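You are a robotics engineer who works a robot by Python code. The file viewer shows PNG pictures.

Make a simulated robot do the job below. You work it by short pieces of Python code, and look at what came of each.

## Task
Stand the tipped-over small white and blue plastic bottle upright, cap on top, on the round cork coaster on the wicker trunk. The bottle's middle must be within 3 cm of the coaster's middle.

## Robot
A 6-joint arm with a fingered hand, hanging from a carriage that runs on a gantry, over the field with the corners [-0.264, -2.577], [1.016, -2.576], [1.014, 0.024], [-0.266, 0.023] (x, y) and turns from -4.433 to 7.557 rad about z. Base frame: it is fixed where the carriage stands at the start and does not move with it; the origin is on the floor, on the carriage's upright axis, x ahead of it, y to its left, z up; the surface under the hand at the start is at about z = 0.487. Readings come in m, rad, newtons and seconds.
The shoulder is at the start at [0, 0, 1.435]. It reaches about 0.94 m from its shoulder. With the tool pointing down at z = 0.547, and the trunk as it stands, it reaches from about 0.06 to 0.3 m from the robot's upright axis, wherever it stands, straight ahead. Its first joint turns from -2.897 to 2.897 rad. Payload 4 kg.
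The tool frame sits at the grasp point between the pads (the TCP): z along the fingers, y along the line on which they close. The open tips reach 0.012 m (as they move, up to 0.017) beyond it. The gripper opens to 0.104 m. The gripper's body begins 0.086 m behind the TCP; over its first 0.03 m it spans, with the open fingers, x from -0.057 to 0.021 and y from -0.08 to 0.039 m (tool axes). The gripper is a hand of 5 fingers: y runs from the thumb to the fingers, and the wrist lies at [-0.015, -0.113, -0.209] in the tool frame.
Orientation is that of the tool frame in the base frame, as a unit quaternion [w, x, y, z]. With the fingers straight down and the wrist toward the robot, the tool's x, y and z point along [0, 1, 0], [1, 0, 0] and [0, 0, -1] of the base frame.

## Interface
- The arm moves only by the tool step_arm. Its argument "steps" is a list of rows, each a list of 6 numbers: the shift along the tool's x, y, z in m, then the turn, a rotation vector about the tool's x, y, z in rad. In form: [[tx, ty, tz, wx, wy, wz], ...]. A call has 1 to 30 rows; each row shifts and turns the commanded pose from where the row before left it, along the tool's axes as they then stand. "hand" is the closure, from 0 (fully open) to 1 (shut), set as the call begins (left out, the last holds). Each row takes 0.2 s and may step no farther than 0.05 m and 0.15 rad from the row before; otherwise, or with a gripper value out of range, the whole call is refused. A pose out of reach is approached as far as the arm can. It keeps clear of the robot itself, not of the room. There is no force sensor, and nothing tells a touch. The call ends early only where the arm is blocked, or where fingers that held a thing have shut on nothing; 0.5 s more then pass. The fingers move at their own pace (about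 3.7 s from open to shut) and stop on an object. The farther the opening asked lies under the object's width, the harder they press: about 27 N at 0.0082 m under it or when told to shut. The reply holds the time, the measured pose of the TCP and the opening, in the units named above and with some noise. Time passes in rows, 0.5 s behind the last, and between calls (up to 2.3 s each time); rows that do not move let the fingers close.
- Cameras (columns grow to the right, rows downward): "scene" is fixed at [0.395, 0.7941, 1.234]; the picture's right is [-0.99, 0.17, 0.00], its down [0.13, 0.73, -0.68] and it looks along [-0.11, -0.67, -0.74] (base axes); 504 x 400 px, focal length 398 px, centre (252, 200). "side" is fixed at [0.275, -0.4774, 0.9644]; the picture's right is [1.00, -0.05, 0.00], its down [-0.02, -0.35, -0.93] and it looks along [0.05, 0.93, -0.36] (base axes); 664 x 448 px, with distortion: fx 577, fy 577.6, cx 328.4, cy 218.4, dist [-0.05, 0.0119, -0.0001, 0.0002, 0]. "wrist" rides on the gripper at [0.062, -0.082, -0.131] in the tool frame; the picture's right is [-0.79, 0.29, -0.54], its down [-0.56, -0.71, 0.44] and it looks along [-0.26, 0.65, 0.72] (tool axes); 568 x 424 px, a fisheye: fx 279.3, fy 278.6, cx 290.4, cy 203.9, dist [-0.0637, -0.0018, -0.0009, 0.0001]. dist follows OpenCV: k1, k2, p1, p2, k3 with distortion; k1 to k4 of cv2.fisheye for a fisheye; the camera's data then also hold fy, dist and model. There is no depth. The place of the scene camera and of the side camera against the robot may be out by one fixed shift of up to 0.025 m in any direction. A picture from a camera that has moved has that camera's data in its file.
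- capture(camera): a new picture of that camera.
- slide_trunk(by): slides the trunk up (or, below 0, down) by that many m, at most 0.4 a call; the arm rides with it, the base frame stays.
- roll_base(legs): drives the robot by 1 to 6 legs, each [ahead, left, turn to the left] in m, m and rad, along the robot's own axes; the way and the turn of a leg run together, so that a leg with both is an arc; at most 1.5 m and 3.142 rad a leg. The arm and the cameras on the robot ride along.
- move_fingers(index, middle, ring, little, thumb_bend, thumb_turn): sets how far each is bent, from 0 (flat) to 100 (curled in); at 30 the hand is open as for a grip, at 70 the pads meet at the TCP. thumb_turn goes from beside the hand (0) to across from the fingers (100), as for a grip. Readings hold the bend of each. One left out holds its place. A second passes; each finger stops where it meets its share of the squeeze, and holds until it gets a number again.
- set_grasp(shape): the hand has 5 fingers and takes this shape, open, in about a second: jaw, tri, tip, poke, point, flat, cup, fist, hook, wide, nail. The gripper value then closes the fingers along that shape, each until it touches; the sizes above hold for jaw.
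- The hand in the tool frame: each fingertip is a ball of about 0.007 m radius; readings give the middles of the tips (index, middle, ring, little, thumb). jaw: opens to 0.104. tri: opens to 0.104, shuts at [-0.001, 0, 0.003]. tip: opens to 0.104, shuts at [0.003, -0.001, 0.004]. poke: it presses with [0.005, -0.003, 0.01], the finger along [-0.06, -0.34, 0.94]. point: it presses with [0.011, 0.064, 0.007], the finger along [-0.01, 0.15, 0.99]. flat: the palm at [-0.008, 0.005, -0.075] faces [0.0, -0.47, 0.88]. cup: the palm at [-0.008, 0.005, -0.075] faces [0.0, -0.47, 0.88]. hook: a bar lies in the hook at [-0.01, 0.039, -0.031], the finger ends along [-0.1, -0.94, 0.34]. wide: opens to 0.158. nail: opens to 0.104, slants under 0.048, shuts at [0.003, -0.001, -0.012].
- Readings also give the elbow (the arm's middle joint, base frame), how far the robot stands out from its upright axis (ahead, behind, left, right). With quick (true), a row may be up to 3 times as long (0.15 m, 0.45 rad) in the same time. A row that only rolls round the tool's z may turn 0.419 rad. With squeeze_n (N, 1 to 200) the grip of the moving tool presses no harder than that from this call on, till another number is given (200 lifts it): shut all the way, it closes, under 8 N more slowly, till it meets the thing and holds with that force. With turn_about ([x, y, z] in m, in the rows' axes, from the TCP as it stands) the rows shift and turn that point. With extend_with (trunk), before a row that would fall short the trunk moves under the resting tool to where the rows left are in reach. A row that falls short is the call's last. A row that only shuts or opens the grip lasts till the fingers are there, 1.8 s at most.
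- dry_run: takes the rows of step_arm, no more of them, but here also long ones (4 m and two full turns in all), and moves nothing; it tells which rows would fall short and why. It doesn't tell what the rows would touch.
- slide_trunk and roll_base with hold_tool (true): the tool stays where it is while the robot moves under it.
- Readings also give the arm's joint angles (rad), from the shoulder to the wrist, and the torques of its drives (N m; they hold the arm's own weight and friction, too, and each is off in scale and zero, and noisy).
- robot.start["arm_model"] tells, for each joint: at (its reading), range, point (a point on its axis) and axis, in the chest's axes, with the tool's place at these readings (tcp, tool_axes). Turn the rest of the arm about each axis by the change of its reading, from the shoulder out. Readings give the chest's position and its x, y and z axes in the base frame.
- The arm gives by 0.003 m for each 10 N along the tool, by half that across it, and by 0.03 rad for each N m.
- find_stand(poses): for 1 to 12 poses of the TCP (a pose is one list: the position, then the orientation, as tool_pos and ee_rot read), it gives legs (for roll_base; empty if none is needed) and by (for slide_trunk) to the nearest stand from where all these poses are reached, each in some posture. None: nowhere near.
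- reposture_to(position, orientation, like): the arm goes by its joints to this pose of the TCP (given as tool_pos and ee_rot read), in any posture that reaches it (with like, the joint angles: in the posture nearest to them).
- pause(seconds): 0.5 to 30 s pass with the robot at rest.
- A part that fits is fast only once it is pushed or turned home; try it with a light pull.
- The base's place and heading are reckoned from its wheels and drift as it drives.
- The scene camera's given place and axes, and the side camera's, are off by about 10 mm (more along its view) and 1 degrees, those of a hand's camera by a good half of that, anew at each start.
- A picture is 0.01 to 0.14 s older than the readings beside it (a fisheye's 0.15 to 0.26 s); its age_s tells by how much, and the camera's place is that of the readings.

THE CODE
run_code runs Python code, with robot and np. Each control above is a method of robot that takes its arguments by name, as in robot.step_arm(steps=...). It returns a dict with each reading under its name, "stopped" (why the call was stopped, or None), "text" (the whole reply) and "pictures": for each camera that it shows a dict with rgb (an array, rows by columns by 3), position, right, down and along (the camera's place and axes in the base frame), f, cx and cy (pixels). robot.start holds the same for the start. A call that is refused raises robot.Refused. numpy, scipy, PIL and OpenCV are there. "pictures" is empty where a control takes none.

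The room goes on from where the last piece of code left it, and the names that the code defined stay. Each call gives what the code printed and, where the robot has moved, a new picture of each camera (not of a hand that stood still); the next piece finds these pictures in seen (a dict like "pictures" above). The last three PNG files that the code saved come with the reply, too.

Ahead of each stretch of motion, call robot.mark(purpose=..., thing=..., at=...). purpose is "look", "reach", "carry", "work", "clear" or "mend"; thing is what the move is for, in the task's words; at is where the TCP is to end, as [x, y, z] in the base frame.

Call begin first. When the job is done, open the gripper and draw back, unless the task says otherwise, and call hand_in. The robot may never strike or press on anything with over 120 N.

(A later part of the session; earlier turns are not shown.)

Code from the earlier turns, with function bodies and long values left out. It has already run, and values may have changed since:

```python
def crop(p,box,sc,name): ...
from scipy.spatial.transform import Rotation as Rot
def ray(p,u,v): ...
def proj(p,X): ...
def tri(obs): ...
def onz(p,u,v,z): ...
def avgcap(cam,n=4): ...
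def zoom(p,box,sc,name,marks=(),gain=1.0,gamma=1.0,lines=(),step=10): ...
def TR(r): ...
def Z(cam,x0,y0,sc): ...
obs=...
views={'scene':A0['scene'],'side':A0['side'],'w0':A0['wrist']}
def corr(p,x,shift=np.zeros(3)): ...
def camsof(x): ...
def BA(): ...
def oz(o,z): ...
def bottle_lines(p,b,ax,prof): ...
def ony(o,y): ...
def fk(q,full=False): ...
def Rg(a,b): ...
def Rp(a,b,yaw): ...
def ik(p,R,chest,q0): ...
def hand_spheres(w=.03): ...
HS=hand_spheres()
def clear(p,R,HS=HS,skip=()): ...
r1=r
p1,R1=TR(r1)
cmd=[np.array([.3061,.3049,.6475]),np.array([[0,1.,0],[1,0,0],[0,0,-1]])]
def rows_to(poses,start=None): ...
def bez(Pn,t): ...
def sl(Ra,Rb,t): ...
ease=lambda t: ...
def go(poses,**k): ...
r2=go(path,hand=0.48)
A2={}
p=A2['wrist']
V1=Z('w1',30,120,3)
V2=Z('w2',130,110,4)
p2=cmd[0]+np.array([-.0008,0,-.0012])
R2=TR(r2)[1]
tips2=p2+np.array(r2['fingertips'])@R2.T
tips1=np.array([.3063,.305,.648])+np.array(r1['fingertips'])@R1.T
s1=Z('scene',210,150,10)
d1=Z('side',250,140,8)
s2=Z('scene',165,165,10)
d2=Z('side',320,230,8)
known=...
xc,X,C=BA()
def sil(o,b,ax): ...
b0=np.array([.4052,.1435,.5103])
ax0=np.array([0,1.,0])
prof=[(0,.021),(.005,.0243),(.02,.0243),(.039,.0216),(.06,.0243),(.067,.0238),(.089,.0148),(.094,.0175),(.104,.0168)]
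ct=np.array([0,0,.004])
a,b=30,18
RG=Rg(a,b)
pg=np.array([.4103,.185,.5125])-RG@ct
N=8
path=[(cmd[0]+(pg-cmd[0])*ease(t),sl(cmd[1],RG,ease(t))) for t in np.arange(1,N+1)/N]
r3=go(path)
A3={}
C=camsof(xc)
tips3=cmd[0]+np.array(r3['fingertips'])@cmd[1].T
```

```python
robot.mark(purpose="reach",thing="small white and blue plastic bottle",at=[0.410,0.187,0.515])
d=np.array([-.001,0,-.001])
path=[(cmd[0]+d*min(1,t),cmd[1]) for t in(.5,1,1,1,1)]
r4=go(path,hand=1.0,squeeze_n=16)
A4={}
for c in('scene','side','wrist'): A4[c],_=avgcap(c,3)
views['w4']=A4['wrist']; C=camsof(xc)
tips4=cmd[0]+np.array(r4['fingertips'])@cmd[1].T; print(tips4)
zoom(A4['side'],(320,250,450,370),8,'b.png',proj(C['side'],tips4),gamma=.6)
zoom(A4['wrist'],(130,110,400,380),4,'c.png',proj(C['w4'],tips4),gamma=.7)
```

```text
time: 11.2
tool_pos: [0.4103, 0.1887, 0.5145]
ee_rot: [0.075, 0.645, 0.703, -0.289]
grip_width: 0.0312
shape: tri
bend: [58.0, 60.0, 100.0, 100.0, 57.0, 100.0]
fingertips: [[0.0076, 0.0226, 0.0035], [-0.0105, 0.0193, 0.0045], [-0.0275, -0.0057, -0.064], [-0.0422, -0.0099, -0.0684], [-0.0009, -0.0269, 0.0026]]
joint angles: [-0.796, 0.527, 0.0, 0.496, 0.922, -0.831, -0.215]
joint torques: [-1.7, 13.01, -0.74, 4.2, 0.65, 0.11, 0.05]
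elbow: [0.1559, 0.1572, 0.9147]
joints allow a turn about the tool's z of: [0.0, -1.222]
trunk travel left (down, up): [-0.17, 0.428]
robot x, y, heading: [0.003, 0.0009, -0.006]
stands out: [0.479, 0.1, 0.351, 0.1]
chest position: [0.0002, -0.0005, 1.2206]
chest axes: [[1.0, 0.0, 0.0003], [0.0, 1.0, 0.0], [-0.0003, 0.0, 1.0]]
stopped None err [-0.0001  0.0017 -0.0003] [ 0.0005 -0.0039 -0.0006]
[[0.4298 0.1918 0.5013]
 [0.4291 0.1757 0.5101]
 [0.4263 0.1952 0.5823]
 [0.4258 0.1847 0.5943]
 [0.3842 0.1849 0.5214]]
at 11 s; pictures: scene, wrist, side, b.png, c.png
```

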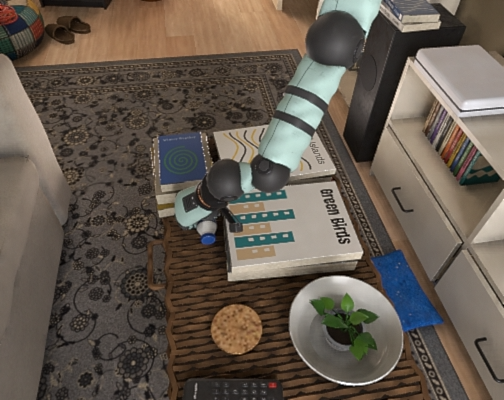

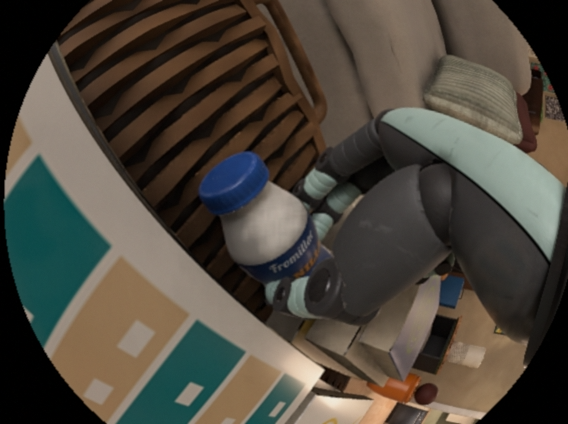

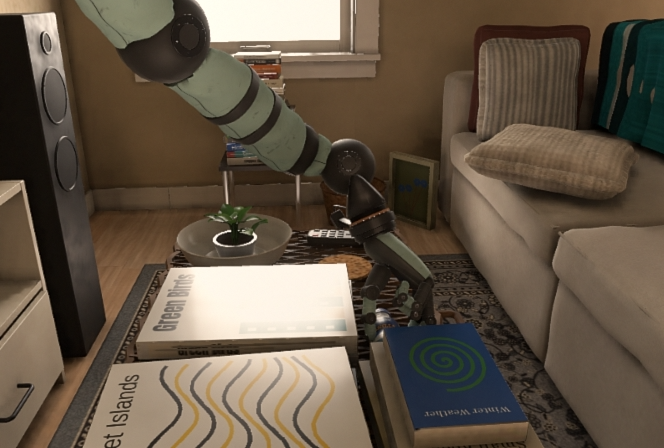

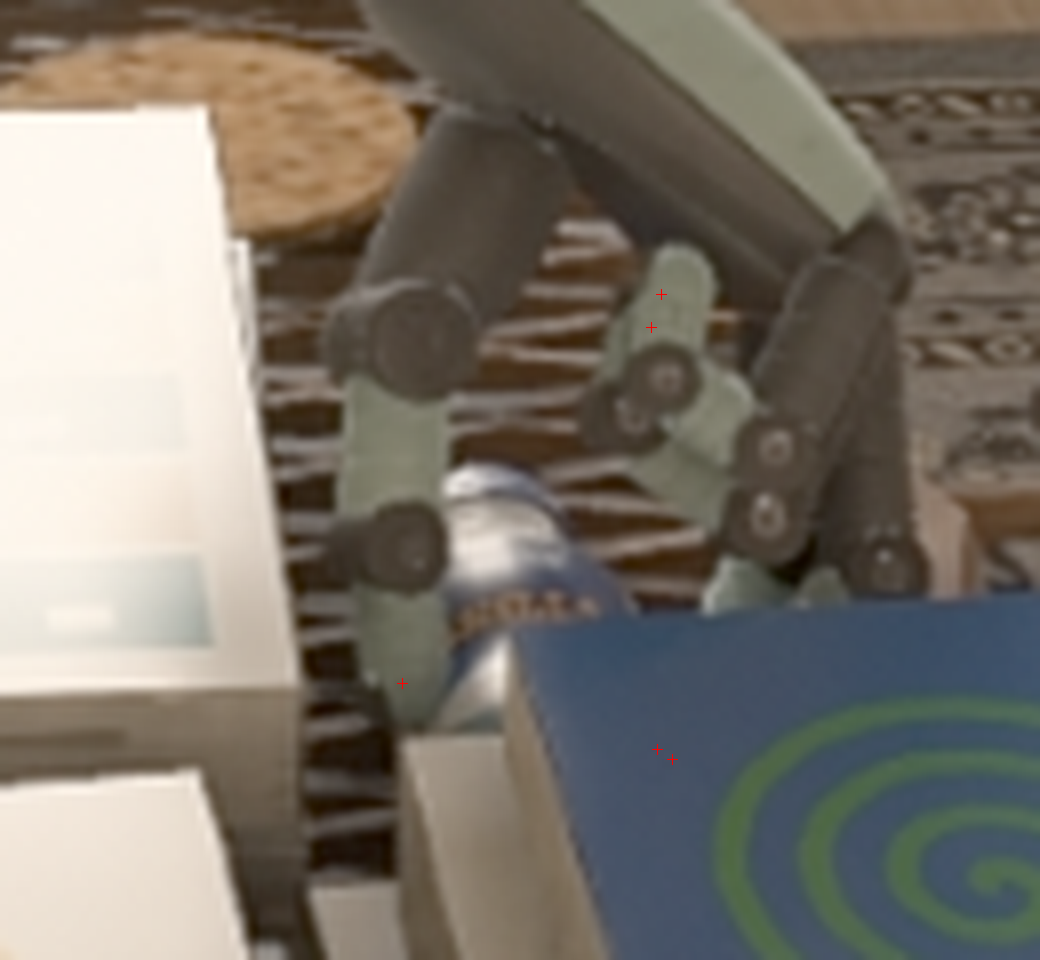

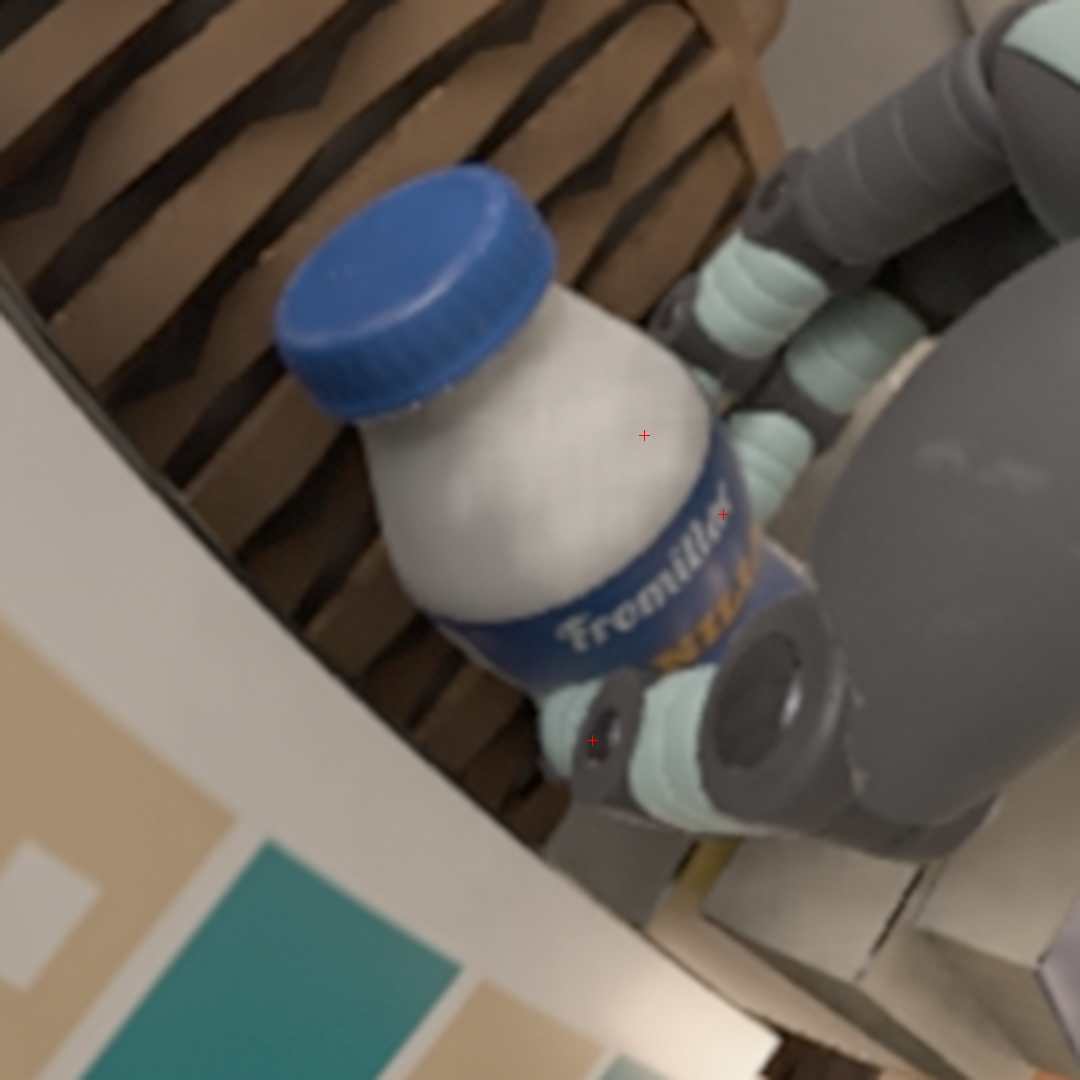

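```python
pg=cmd[0].copy()
bt=RG.T@(np.array([.4072,.1438,.5108])-pg); ut=RG.T@np.array([0,1.,0])   # bottle base and axis in the tool frame
yaw=18; RP=Rp(a,b,yaw)
CO=np.array([.3705,.456,.4925])
pp=CO-RP@bt; above=pp+[0,0,.145]
print(bt,ut,pp)
BS=np.array([np.r_[bt+ut*h,r] for h,r in((.012,.027),(.04,.025),(.065,.025),(.095,.02))])
HS2=HS[8:]
ctrl=[pg,pg+[.003,.015,.11],np.array([.40,.33,.69]),above]
def carry(t):
    w=ease(np.clip((t-.08)/.92,0,1))
    return bez(ctrl,t),sl(RG,RP,w)
q=np.array(r4['joint angles'])
for t in np.linspace(0,1,21):
    p,R=carry(t); q,e=ik(p,R,np.array([0,0,1.22]),q); print(round(t,2),p,q.round(2),round(e,3),clear(p,R,HS2)[:1],clear(p,R,BS)[:2])
qq,e=ik(pp,RP,np.array([0,0,1.09]),q); print(qq,e,clear(pp,RP,HS2)); print(fk(qq,True)[2]+[0,0,1.09])
```

```text
[-0.035  -0.0018  0.0257] [ 0.866  0.    -0.5  ] [0.3747 0.4532 0.5357]
0.0 [0.4104 0.187  0.5148] [-0.79  0.52  0.    0.51  0.92 -0.83 -0.22] 0.0 [(0.029, 'B2')] [(-0.016, 'B1'), (-0.004, 'B2')]
0.05 [0.4107 0.1901 0.531 ] [-0.81  0.5   0.    0.61  1.   -0.88 -0.31] 0.0 [(0.037, 'B3')] [(-0.011, 'B1'), (-0.003, 'B2')]
0.1 [0.4108 0.1948 0.5464] [-0.82  0.49  0.    0.68  1.08 -0.92 -0.39] 0.0 [(0.047, 'B3')] [(0.002, 'B1'), (0.002, 'B2')]
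0.15 [0.4106 0.201  0.5612] [-0.83  0.47  0.    0.78  1.14 -0.97 -0.47] 0.0 [(0.059, 'B3')] [(0.008, 'B2'), (0.015, 'GBtop')]
0.2 [0.4102 0.2086 0.5752] [-0.82  0.44  0.    0.89  1.18 -1.02 -0.55] 0.0 [(0.071, 'B3')] [(0.018, 'GBtop'), (0.019, 'B2')]
0.25 [0.4096 0.2176 0.5884] [-0.81  0.41  0.    1.02  1.2  -1.08 -0.6 ] 0.0 [(0.083, 'B3')] [(0.023, 'GBtop'), (0.033, 'B2')]
0.3 [0.4088 0.2278 0.6009] [-0.79  0.38  0.    1.14  1.18 -1.16 -0.63] 0.0 [(0.094, 'B3')] [(0.029, 'GBtop'), (0.047, 'B2')]
0.35 [0.4077 0.2392 0.6126] [-0.76  0.34  0.    1.26  1.1  -1.24 -0.59] 0.0 [(0.104, 'B3')] [(0.035, 'GBtop'), (0.059, 'GBlow')]
0.4 [0.4064 0.2517 0.6234] [-0.71  0.28  0.    1.39  0.87 -1.32 -0.42] 0.0 [(0.114, 'B3')] [(0.04, 'GBtop'), (0.066, 'GBlow')]
0.45 [0.4049 0.2652 0.6334] [-0.59  0.2   0.    1.51  0.24 -1.38  0.09] 0.0 [(0.123, 'B3')] [(0.045, 'GBtop'), (0.072, 'GBlow')]
0.5 [0.4032 0.2795 0.6425] [-0.41  0.21  0.    1.51 -0.56 -1.32  0.74] 0.0 [(0.129, 'GBtop')] [(0.05, 'GBtop'), (0.077, 'GBlow')]
0.55 [0.4012 0.2947 0.6507] [-0.34  0.24  0.    1.46 -0.88 -1.2   0.99] 0.0 [(0.13, 'GBtop')] [(0.054, 'GBtop'), (0.082, 'GBlow')]
0.6 [0.3991 0.3106 0.658 ] [-0.3   0.26  0.    1.42 -1.01 -1.07  1.09] 0.0 [(0.129, 'GBtop')] [(0.058, 'GBtop'), (0.087, 'GBlow')]
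0.65 [0.3967 0.3271 0.6644] [-0.27  0.27  0.    1.37 -1.07 -0.93  1.12] 0.0 [(0.128, 'GBtop')] [(0.061, 'GBtop'), (0.091, 'GBlow')]
0.7 [0.3941 0.3442 0.6698] [-0.26  0.29  0.    1.3  -1.1  -0.79  1.11] 0.0 [(0.126, 'GBtop')] [(0.064, 'GBtop'), (0.094, 'GBlow')]
0.75 [0.3914 0.3617 0.6742] [-0.26  0.3   0.    1.23 -1.1  -0.67  1.09] 0.0 [(0.123, 'GBtop')] [(0.067, 'GBtop'), (0.097, 'GBlow')]
0.8 [0.3884 0.3796 0.6776] [-0.27  0.32  0.    1.14 -1.1  -0.55  1.07] 0.0 [(0.12, 'GBtop')] [(0.072, 'GBtop'), (0.102, 'GBlow')]
0.85 [0.3853 0.3978 0.68  ] [-0.29  0.35  0.    1.05 -1.08 -0.45  1.03] 0.0 [(0.117, 'GBtop')] [(0.08, 'GBtop'), (0.109, 'GBlow')]
0.9 [0.382  0.4162 0.6813] [-0.31  0.38  0.    0.97 -1.07 -0.36  1.  ] 0.0 [(0.114, 'GBtop')] [(0.09, 'GBtop'), (0.102, 'plant')]
0.95 [0.3784 0.4347 0.6815] [-0.35  0.4   0.    0.9  -1.04 -0.3   0.98] 0.0 [(0.114, 'GBtop')] [(0.098, 'plant'), (0.101, 'GBtop')]
1.0 [0.3747 0.4532 0.6807] [-0.39  0.42  0.    0.85 -1.   -0.26  0.96] 0.0 [(0.116, 'GBtop')] [(0.094, 'plant'), (0.104, 'bowl')]
[-0.3934  0.4525  0.      0.7425 -0.9833 -0.2177  0.8966] 2.5770565186971368e-09 [(0.012, 'coaster'), (0.016, 'GBtop'), (0.018, 'top')]
[[0.     0.     1.1928]
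 [0.     0.     1.09  ]
 [0.0455 0.0188 0.9886]
 [0.183  0.0759 0.7684]
 [0.3815 0.1583 0.6432]
 [0.3938 0.2338 0.6273]
 [0.3994 0.2977 0.5994]]
at 11 s; pictures: none, as the robot has not moved
```

```python
ctrl=[pg,pg+[.012,.025,.075],np.array([.43,.37,.60]),above]
def carry(t):
    w=ease(np.clip((t-.03)/.97,0,1))
    return bez(ctrl,t),sl(RG,RP,w)
q=np.array(r4['joint angles']); T=np.linspace(0,1,41); Q=[]
for i,t in enumerate(T):
    p,R=carry(t); q,e=ik(p,R,np.array([0,0,1.22]),q); Q.append(q)
    if i%2==0: print(round(t,2),p,q.round(2),round(e,3),clear(p,R,HS2)[:1],clear(p,R,BS)[:2])
```

```text
0.0 [0.4104 0.187  0.5148] [-0.79  0.52  0.    0.51  0.92 -0.83 -0.22] 0.0 [(0.029, 'B2')] [(-0.016, 'B1'), (-0.004, 'B2')]
0.05 [0.4121 0.1917 0.5256] [-0.8   0.52  0.    0.56  0.97 -0.86 -0.27] 0.0 [(0.037, 'B3')] [(-0.011, 'B1'), (-0.001, 'B2')]
0.1 [0.4138 0.1983 0.5355] [-0.81  0.5   0.    0.64  1.   -0.9  -0.32] 0.0 [(0.044, 'B3')] [(-0.002, 'B1'), (0.005, 'B2')]
0.15 [0.4153 0.2065 0.5446] [-0.8   0.47  0.    0.74  1.01 -0.95 -0.36] 0.0 [(0.053, 'B3')] [(0.009, 'B1'), (0.014, 'B2')]
0.2 [0.4166 0.2163 0.5531] [-0.79  0.43  0.    0.86  0.99 -1.01 -0.39] 0.0 [(0.061, 'B3')] [(0.021, 'B1'), (0.021, 'GBtop')]
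0.25 [0.4176 0.2274 0.561 ] [-0.77  0.39  0.    0.97  0.93 -1.07 -0.37] 0.0 [(0.07, 'B3')] [(0.023, 'GBtop'), (0.026, 'GBlow')]
0.3 [0.4184 0.2398 0.5685] [-0.73  0.35  0.    1.09  0.82 -1.13 -0.31] 0.0 [(0.079, 'B3')] [(0.024, 'GBtop'), (0.03, 'GBlow')]
0.35 [0.4189 0.2532 0.5755] [-0.68  0.3   0.    1.19  0.61 -1.19 -0.16] 0.0 [(0.089, 'B3')] [(0.025, 'GBtop'), (0.033, 'GBlow')]
0.4 [0.4189 0.2675 0.5824] [-0.6   0.26  0.    1.27  0.27 -1.22  0.09] 0.0 [(0.097, 'GBtop')] [(0.026, 'GBtop'), (0.036, 'GBlow')]
0.45 [0.4186 0.2826 0.589 ] [-0.5   0.25  0.    1.3  -0.13 -1.19  0.38] 0.0 [(0.099, 'GBtop')] [(0.027, 'GBtop'), (0.039, 'GBlow')]
0.5 [0.4178 0.2983 0.5956] [-0.42  0.26  0.    1.27 -0.45 -1.12  0.62] 0.0 [(0.099, 'GBtop')] [(0.027, 'GBtop'), (0.041, 'GBlow')]
0.55 [0.4165 0.3144 0.6023] [-0.37  0.28  0.    1.23 -0.65 -1.01  0.76] 0.0 [(0.099, 'GBtop')] [(0.028, 'GBtop'), (0.043, 'GBlow')]
0.6 [0.4146 0.3308 0.609 ] [-0.33  0.31  0.    1.17 -0.78 -0.89  0.84] 0.0 [(0.098, 'GBtop')] [(0.028, 'GBtop'), (0.046, 'GBlow')]
0.65 [0.4122 0.3473 0.6161] [-0.31  0.33  0.    1.09 -0.86 -0.76  0.88] 0.0 [(0.097, 'GBtop')] [(0.029, 'GBtop'), (0.05, 'GBlow')]
0.7 [0.4091 0.3637 0.6235] [-0.3   0.36  0.    1.01 -0.92 -0.64  0.89] 0.0 [(0.096, 'GBtop')] [(0.031, 'GBtop'), (0.054, 'GBlow')]
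0.75 [0.4053 0.38   0.6313] [-0.29  0.39  0.    0.93 -0.96 -0.53  0.89] 0.0 [(0.095, 'GBtop')] [(0.037, 'GBtop'), (0.061, 'GBlow')]
0.8 [0.4008 0.396  0.6397] [-0.3   0.42  0.    0.85 -0.98 -0.43  0.88] 0.0 [(0.095, 'GBtop')] [(0.048, 'GBtop'), (0.073, 'GBlow')]
0.85 [0.3956 0.4114 0.6487] [-0.31  0.44  0.    0.78 -1.   -0.34  0.87] 0.0 [(0.096, 'GBtop')] [(0.063, 'GBtop'), (0.087, 'GBlow')]
0.9 [0.3895 0.4262 0.6585] [-0.33  0.45  0.    0.75 -1.01 -0.28  0.88] 0.0 [(0.099, 'GBtop')] [(0.079, 'GBtop'), (0.101, 'bowl')]
0.95 [0.3826 0.4402 0.6691] [-0.36  0.45  0.    0.77 -1.01 -0.25  0.91] 0.0 [(0.106, 'GBtop')] [(0.096, 'GBtop'), (0.101, 'plant')]
1.0 [0.3747 0.4532 0.6807] [-0.39  0.42  0.    0.85 -1.   -0.26  0.96] 0.0 [(0.116, 'GBtop')] [(0.094, 'plant'), (0.104, 'bowl')]
at 11 s; pictures: none, as the robot has not moved
```

```python
robot.mark(purpose="carry",thing="small white and blue plastic bottle",at=[float(v) for v in pp])
t1=.14
path=[carry(t1*ease(t)) for t in np.arange(1,6)/5]
r5=go(path)
A5={}
for c in('scene','side','wrist'): A5[c],_=avgcap(c,3)
views['w5']=A5['wrist']; C=camsof(xc)
def bl(cam): return bottle_lines(C[cam],cmd[0]+cmd[1]@bt,cmd[1]@ut,prof)
tips5=cmd[0]+np.array(r5['fingertips'])@cmd[1].T
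zoom(A5['side'],(320,240,450,360),8,'b.png',proj(C['side'],tips5),gamma=.6)
zoom(A5['wrist'],(130,110,400,380),4,'c.png',proj(C['w5'],tips5),gamma=.7,lines=bl('w5'))
```

```text
time: 12.7
tool_pos: [0.4145, 0.2039, 0.5416]
ee_rot: [0.054, 0.644, 0.714, -0.27]
grip_width: 0.0314
shape: tri
bend: [58.0, 60.0, 100.0, 100.0, 57.0, 100.0]
fingertips: [[0.0076, 0.0226, 0.0035], [-0.0105, 0.0193, 0.0045], [-0.0278, -0.0049, -0.0652], [-0.0427, -0.0072, -0.0712], [-0.0009, -0.0269, 0.0026]]
joint angles: [-0.803, 0.473, 0.0, 0.723, 1.007, -0.941, -0.354]
joint torques: [-1.16, 14.25, -0.48, 5.3, 0.61, 0.56, 0.03]
elbow: [0.1443, 0.1477, 0.901]
joints allow a turn about the tool's z of: [0.175, -1.396]
trunk travel left (down, up): [-0.17, 0.428]
robot x, y, heading: [0.003, 0.0009, -0.006]
stands out: [0.483, 0.1, 0.356, 0.1]
chest position: [-0.0002, -0.0007, 1.2206]
chest axes: [[1.0, 0.0, -0.0001], [0.0, 1.0, -0.0001], [0.0001, 0.0001, 1.0]]
stopped None err [-0.0005 -0.0009 -0.0013] [-0.0004  0.0011  0.001 ]
at 13 s; pictures: scene, wrist, side, b.png, c.png
```

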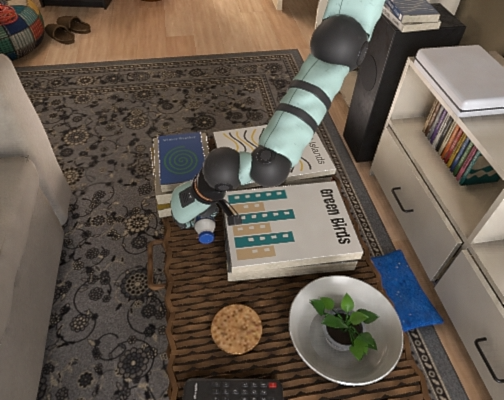

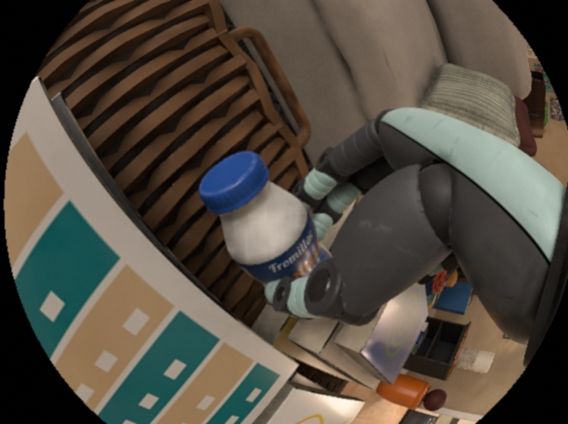

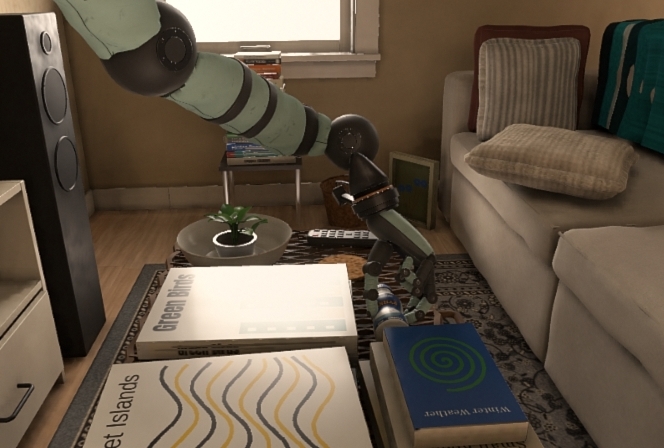

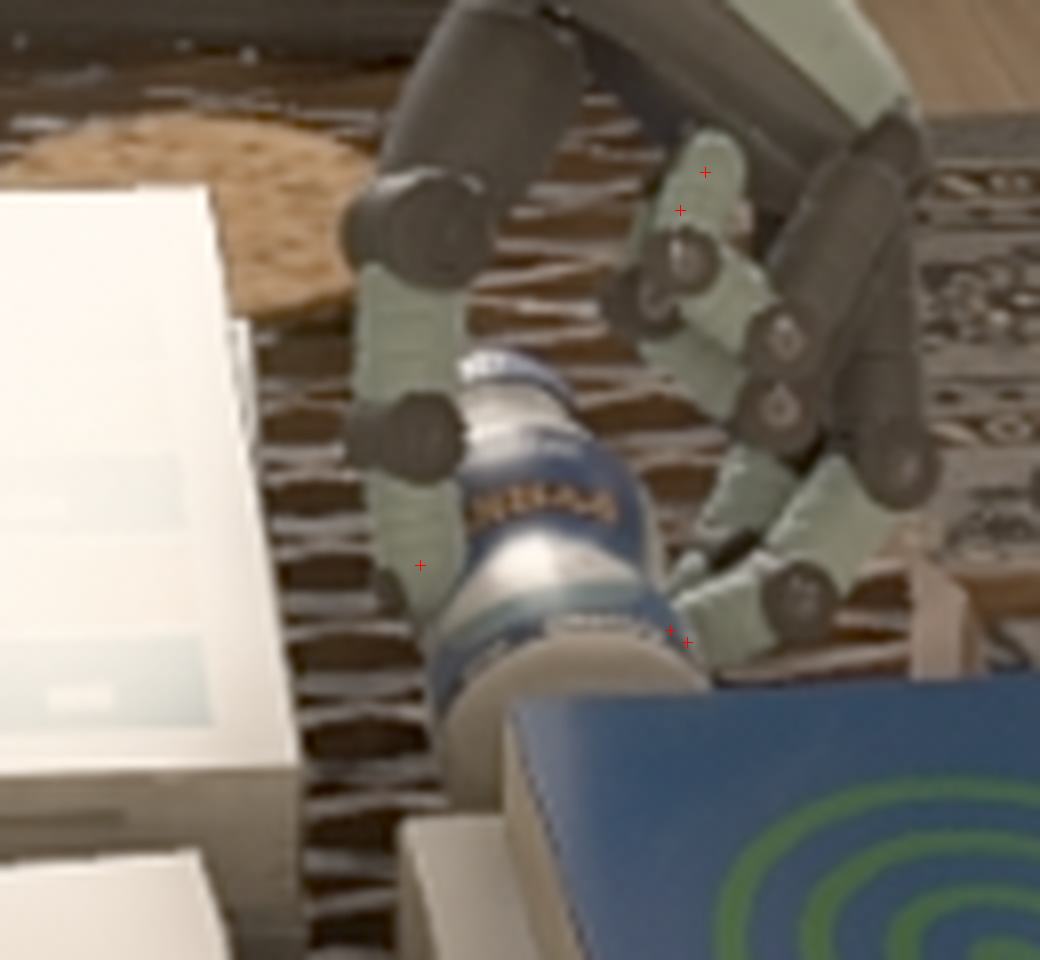

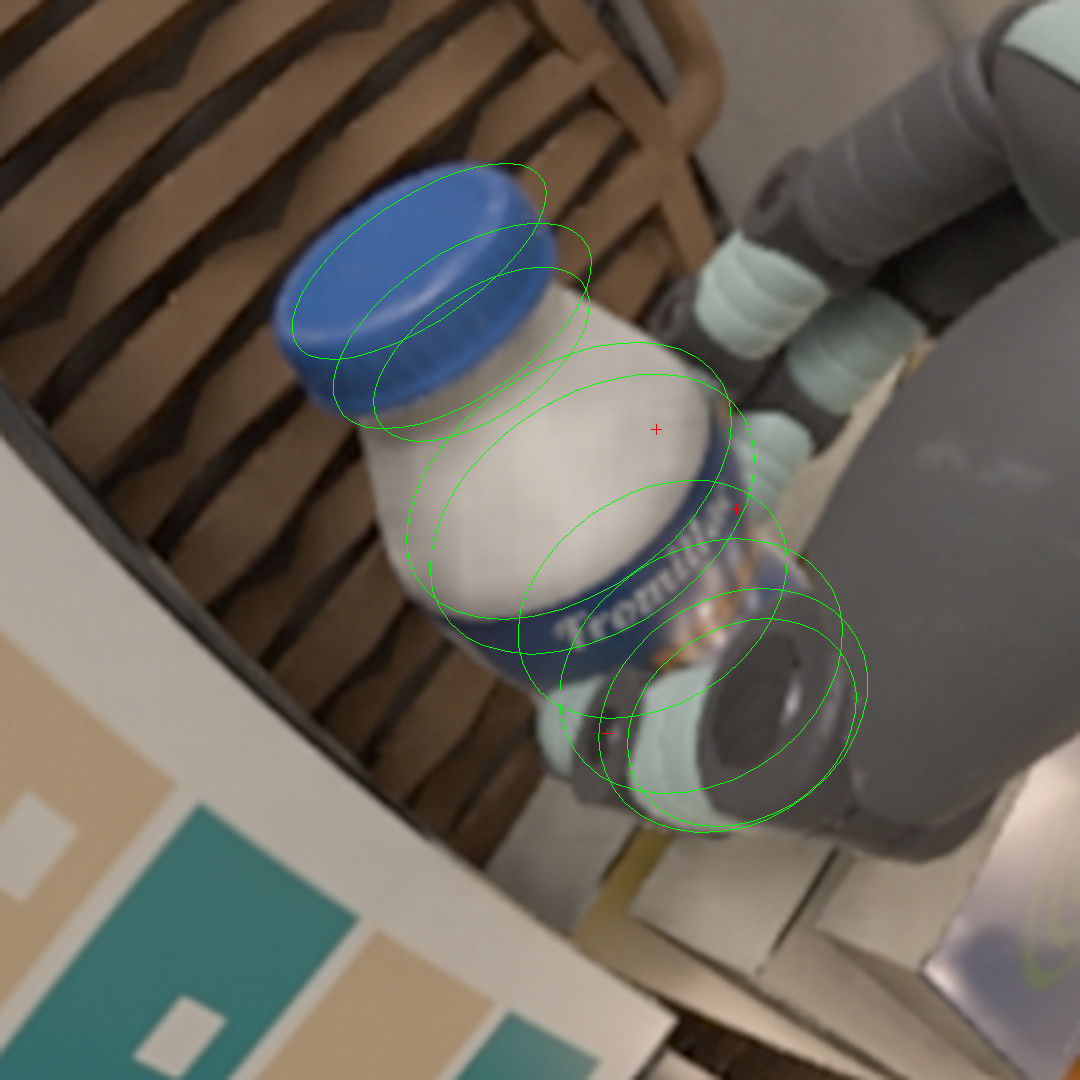

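```python
robot.mark(purpose="carry",thing="small white and blue plastic bottle",at=[float(v) for v in pp])
T=np.linspace(t1,1,60); q=np.array(r5['joint angles']); L=[0]; last=None
for t in T:
    p,R=carry(t); q,e=ik(p,R,np.array([0,0,1.22]),q)
    if last is not None: L.append(L[-1]+np.linalg.norm([np.linalg.norm(p-last[0])/.02,Rot.from_matrix(last[1].T@R).magnitude()/.12,np.abs(q-last[2]).max()/.16]))
    last=(p,R,q)
L=np.array(L)/L[-1]; N=24
v=np.minimum(1,np.minimum(np.arange(1,N+1),np.arange(N,0,-1))/4.); sv=np.cumsum(v)/v.sum()
path=[carry(np.interp(x,L,T)) for x in sv]
rw=np.array(rows_to(path)); print(np.linalg.norm(rw[:,:3],axis=1).max(),np.linalg.norm(rw[:,3:],axis=1).max())
dr=robot.dry_run(steps=rw.tolist())['text']; print(dr)
if dr.startswith('every row is in reach'):
    r6=go(path)
    A6={}
    for c in('scene','side','wrist'): A6[c],_=avgcap(c,3)
    views['w6']=A6['wrist']; C=camsof(xc)
    zoom(A6['scene'],(185,220,285,330),9,'a.png',gamma=.7,lines=bl('scene'))
    zoom(A6['side'],(300,130,400,230),10,'b.png',gamma=.6,lines=bl('side'))
    zoom(A6['wrist'],(130,110,400,380),4,'c.png',gamma=.7,lines=bl('w6'))
```

```text
0.02179120797553782 0.0990079741567117
every row is in reach
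fingertips at the last pose, as now bent (base frame): [[0.389, 0.473, 0.685], [0.392, 0.464, 0.67], [0.412, 0.393, 0.69], [0.418, 0.382, 0.679], [0.352, 0.439, 0.678]]
time: 17.7
tool_pos: [0.3745, 0.4528, 0.68]
ee_rot: [-0.448, 0.393, 0.77, 0.227]
grip_width: 0.0313
shape: tri
bend: [58.0, 60.0, 100.0, 100.0, 57.0, 100.0]
fingertips: [[0.008, 0.0231, 0.0038], [-0.0105, 0.0193, 0.0045], [-0.0278, -0.0049, -0.0652], [-0.0427, -0.0072, -0.0712], [0.0001, -0.0273, 0.0026]]
joint angles: [-0.391, 0.426, 0.0, 0.841, -1.0, -0.257, 0.962]
joint torques: [-0.79, 14.37, -0.86, 5.92, -0.91, 1.45, -0.03]
elbow: [0.173, 0.0735, 0.8932]
joints allow a turn about the tool's z of: [1.745, -0.175]
trunk travel left (down, up): [-0.17, 0.428]
robot x, y, heading: [0.003, 0.0009, -0.006]
stands out: [0.46, 0.094, 0.483, 0.094]
chest position: [-0.0, -0.0004, 1.2206]
chest axes: [[1.0, 0.0, 0.0001], [0.0, 1.0, 0.0001], [-0.0001, -0.0001, 1.0]]
stopped None err [-0.0002 -0.0004 -0.0007] [0.0014 0.0054 0.0022]
at 18 s; pictures: scene, wrist, side, a.png, b.png, c.png
```

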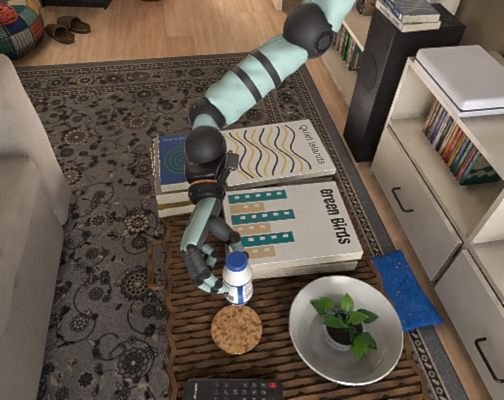

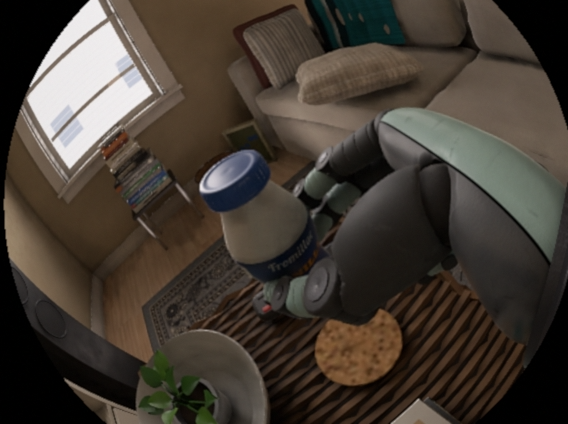

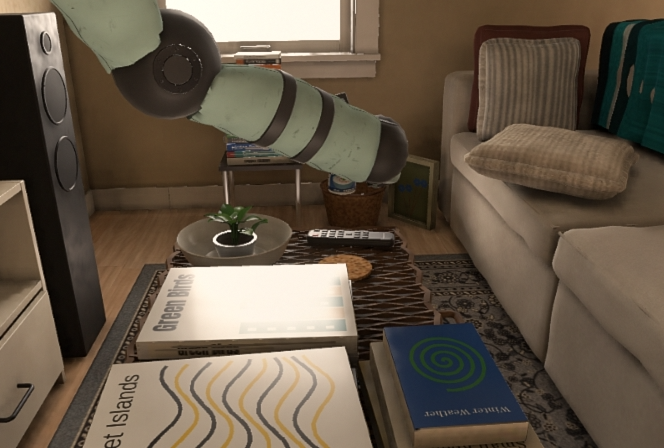

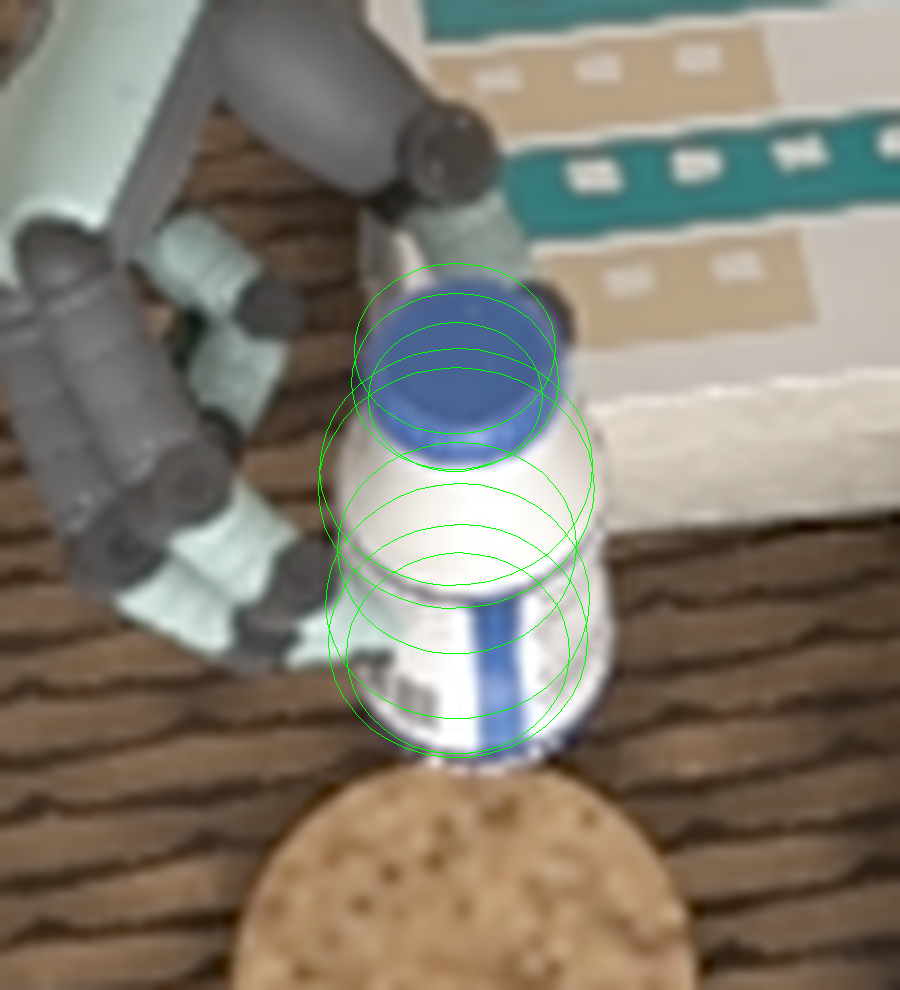

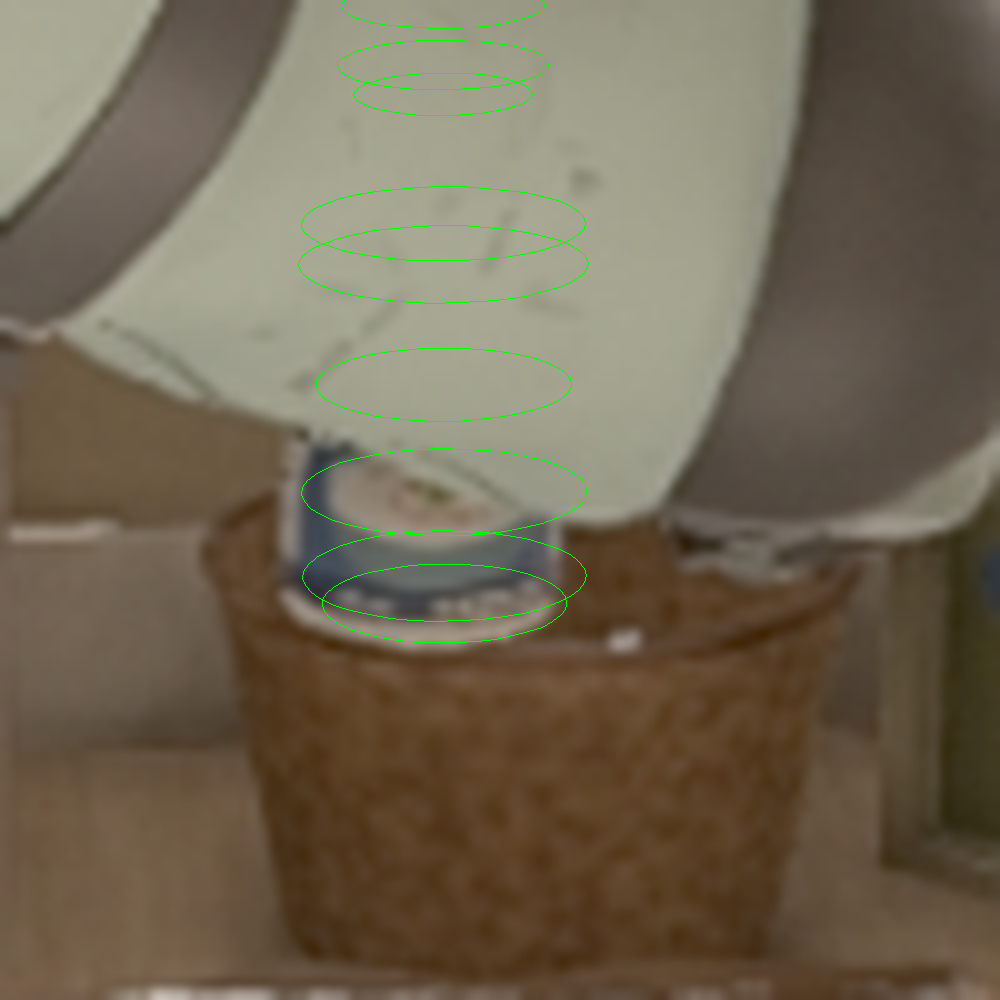

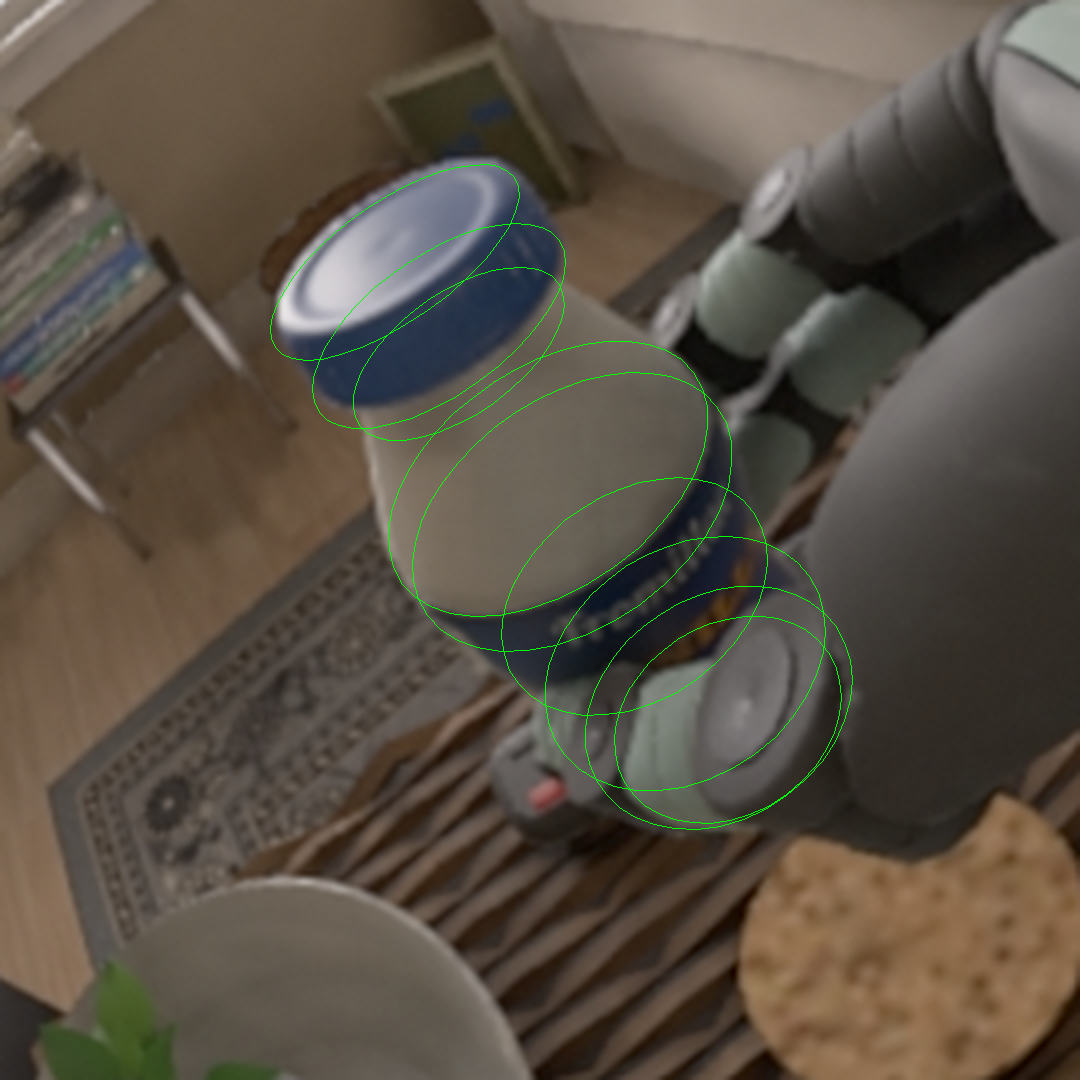

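```python
robot.mark(purpose="carry",thing="small white and blue plastic bottle",at=[float(v) for v in pp])
r7=robot.slide_trunk(by=-0.13); print(r7['text'])
cmd[0]=cmd[0]+[0,0,-.13]; print(cmd[0])
A7={}
for c in('scene','side','wrist'): A7[c],_=avgcap(c,3)
views['w7']=A7['wrist']; C=camsof(xc)
tt=np.linspace(0,2*np.pi,60); ring=CO+.05*np.stack([np.cos(tt),np.sin(tt),0*tt],1)
zoom(A7['scene'],(185,260,285,365),10,'a.png',gamma=.7,lines=bl('scene')+[proj(C['scene'],ring)])
zoom(A7['side'],(290,200,420,300),9,'b.png',gamma=.6,lines=bl('side')[:3]+[proj(C['side'],ring)])
zoom(A7['wrist'],(170,110,440,380),4,'c.png',gamma=.7,lines=bl('w7')+[proj(C['w7'],ring)])
```

```text
time: 19.8
tool_pos: [0.3741, 0.4522, 0.551]
ee_rot: [-0.448, 0.393, 0.77, 0.227]
grip_width: 0.0313
shape: tri
bend: [58.0, 60.0, 100.0, 100.0, 57.0, 100.0]
fingertips: [[0.008, 0.0231, 0.0038], [-0.0105, 0.0193, 0.0045], [-0.0278, -0.0049, -0.0652], [-0.0427, -0.0072, -0.0712], [0.0001, -0.0273, 0.0026]]
joint angles: [-0.391, 0.424, 0.0, 0.848, -1.002, -0.258, 0.967]
joint torques: [-1.0, 14.89, -1.05, 6.11, -0.88, 1.49, -0.07]
elbow: [0.1733, 0.0715, 0.7628]
trunk travel left (down, up): [-0.04, 0.558]
robot x, y, heading: [0.003, 0.0009, -0.006]
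stands out: [0.46, 0.094, 0.483, 0.094]
chest position: [0.0006, -0.0, 1.0898]
chest axes: [[1.0, 0.0, 0.0001], [0.0, 1.0, 0.0], [-0.0001, 0.0, 1.0]]
[0.3747 0.4532 0.5507]
at 20 s; pictures: scene, wrist, side, a.png, b.png, c.png
```

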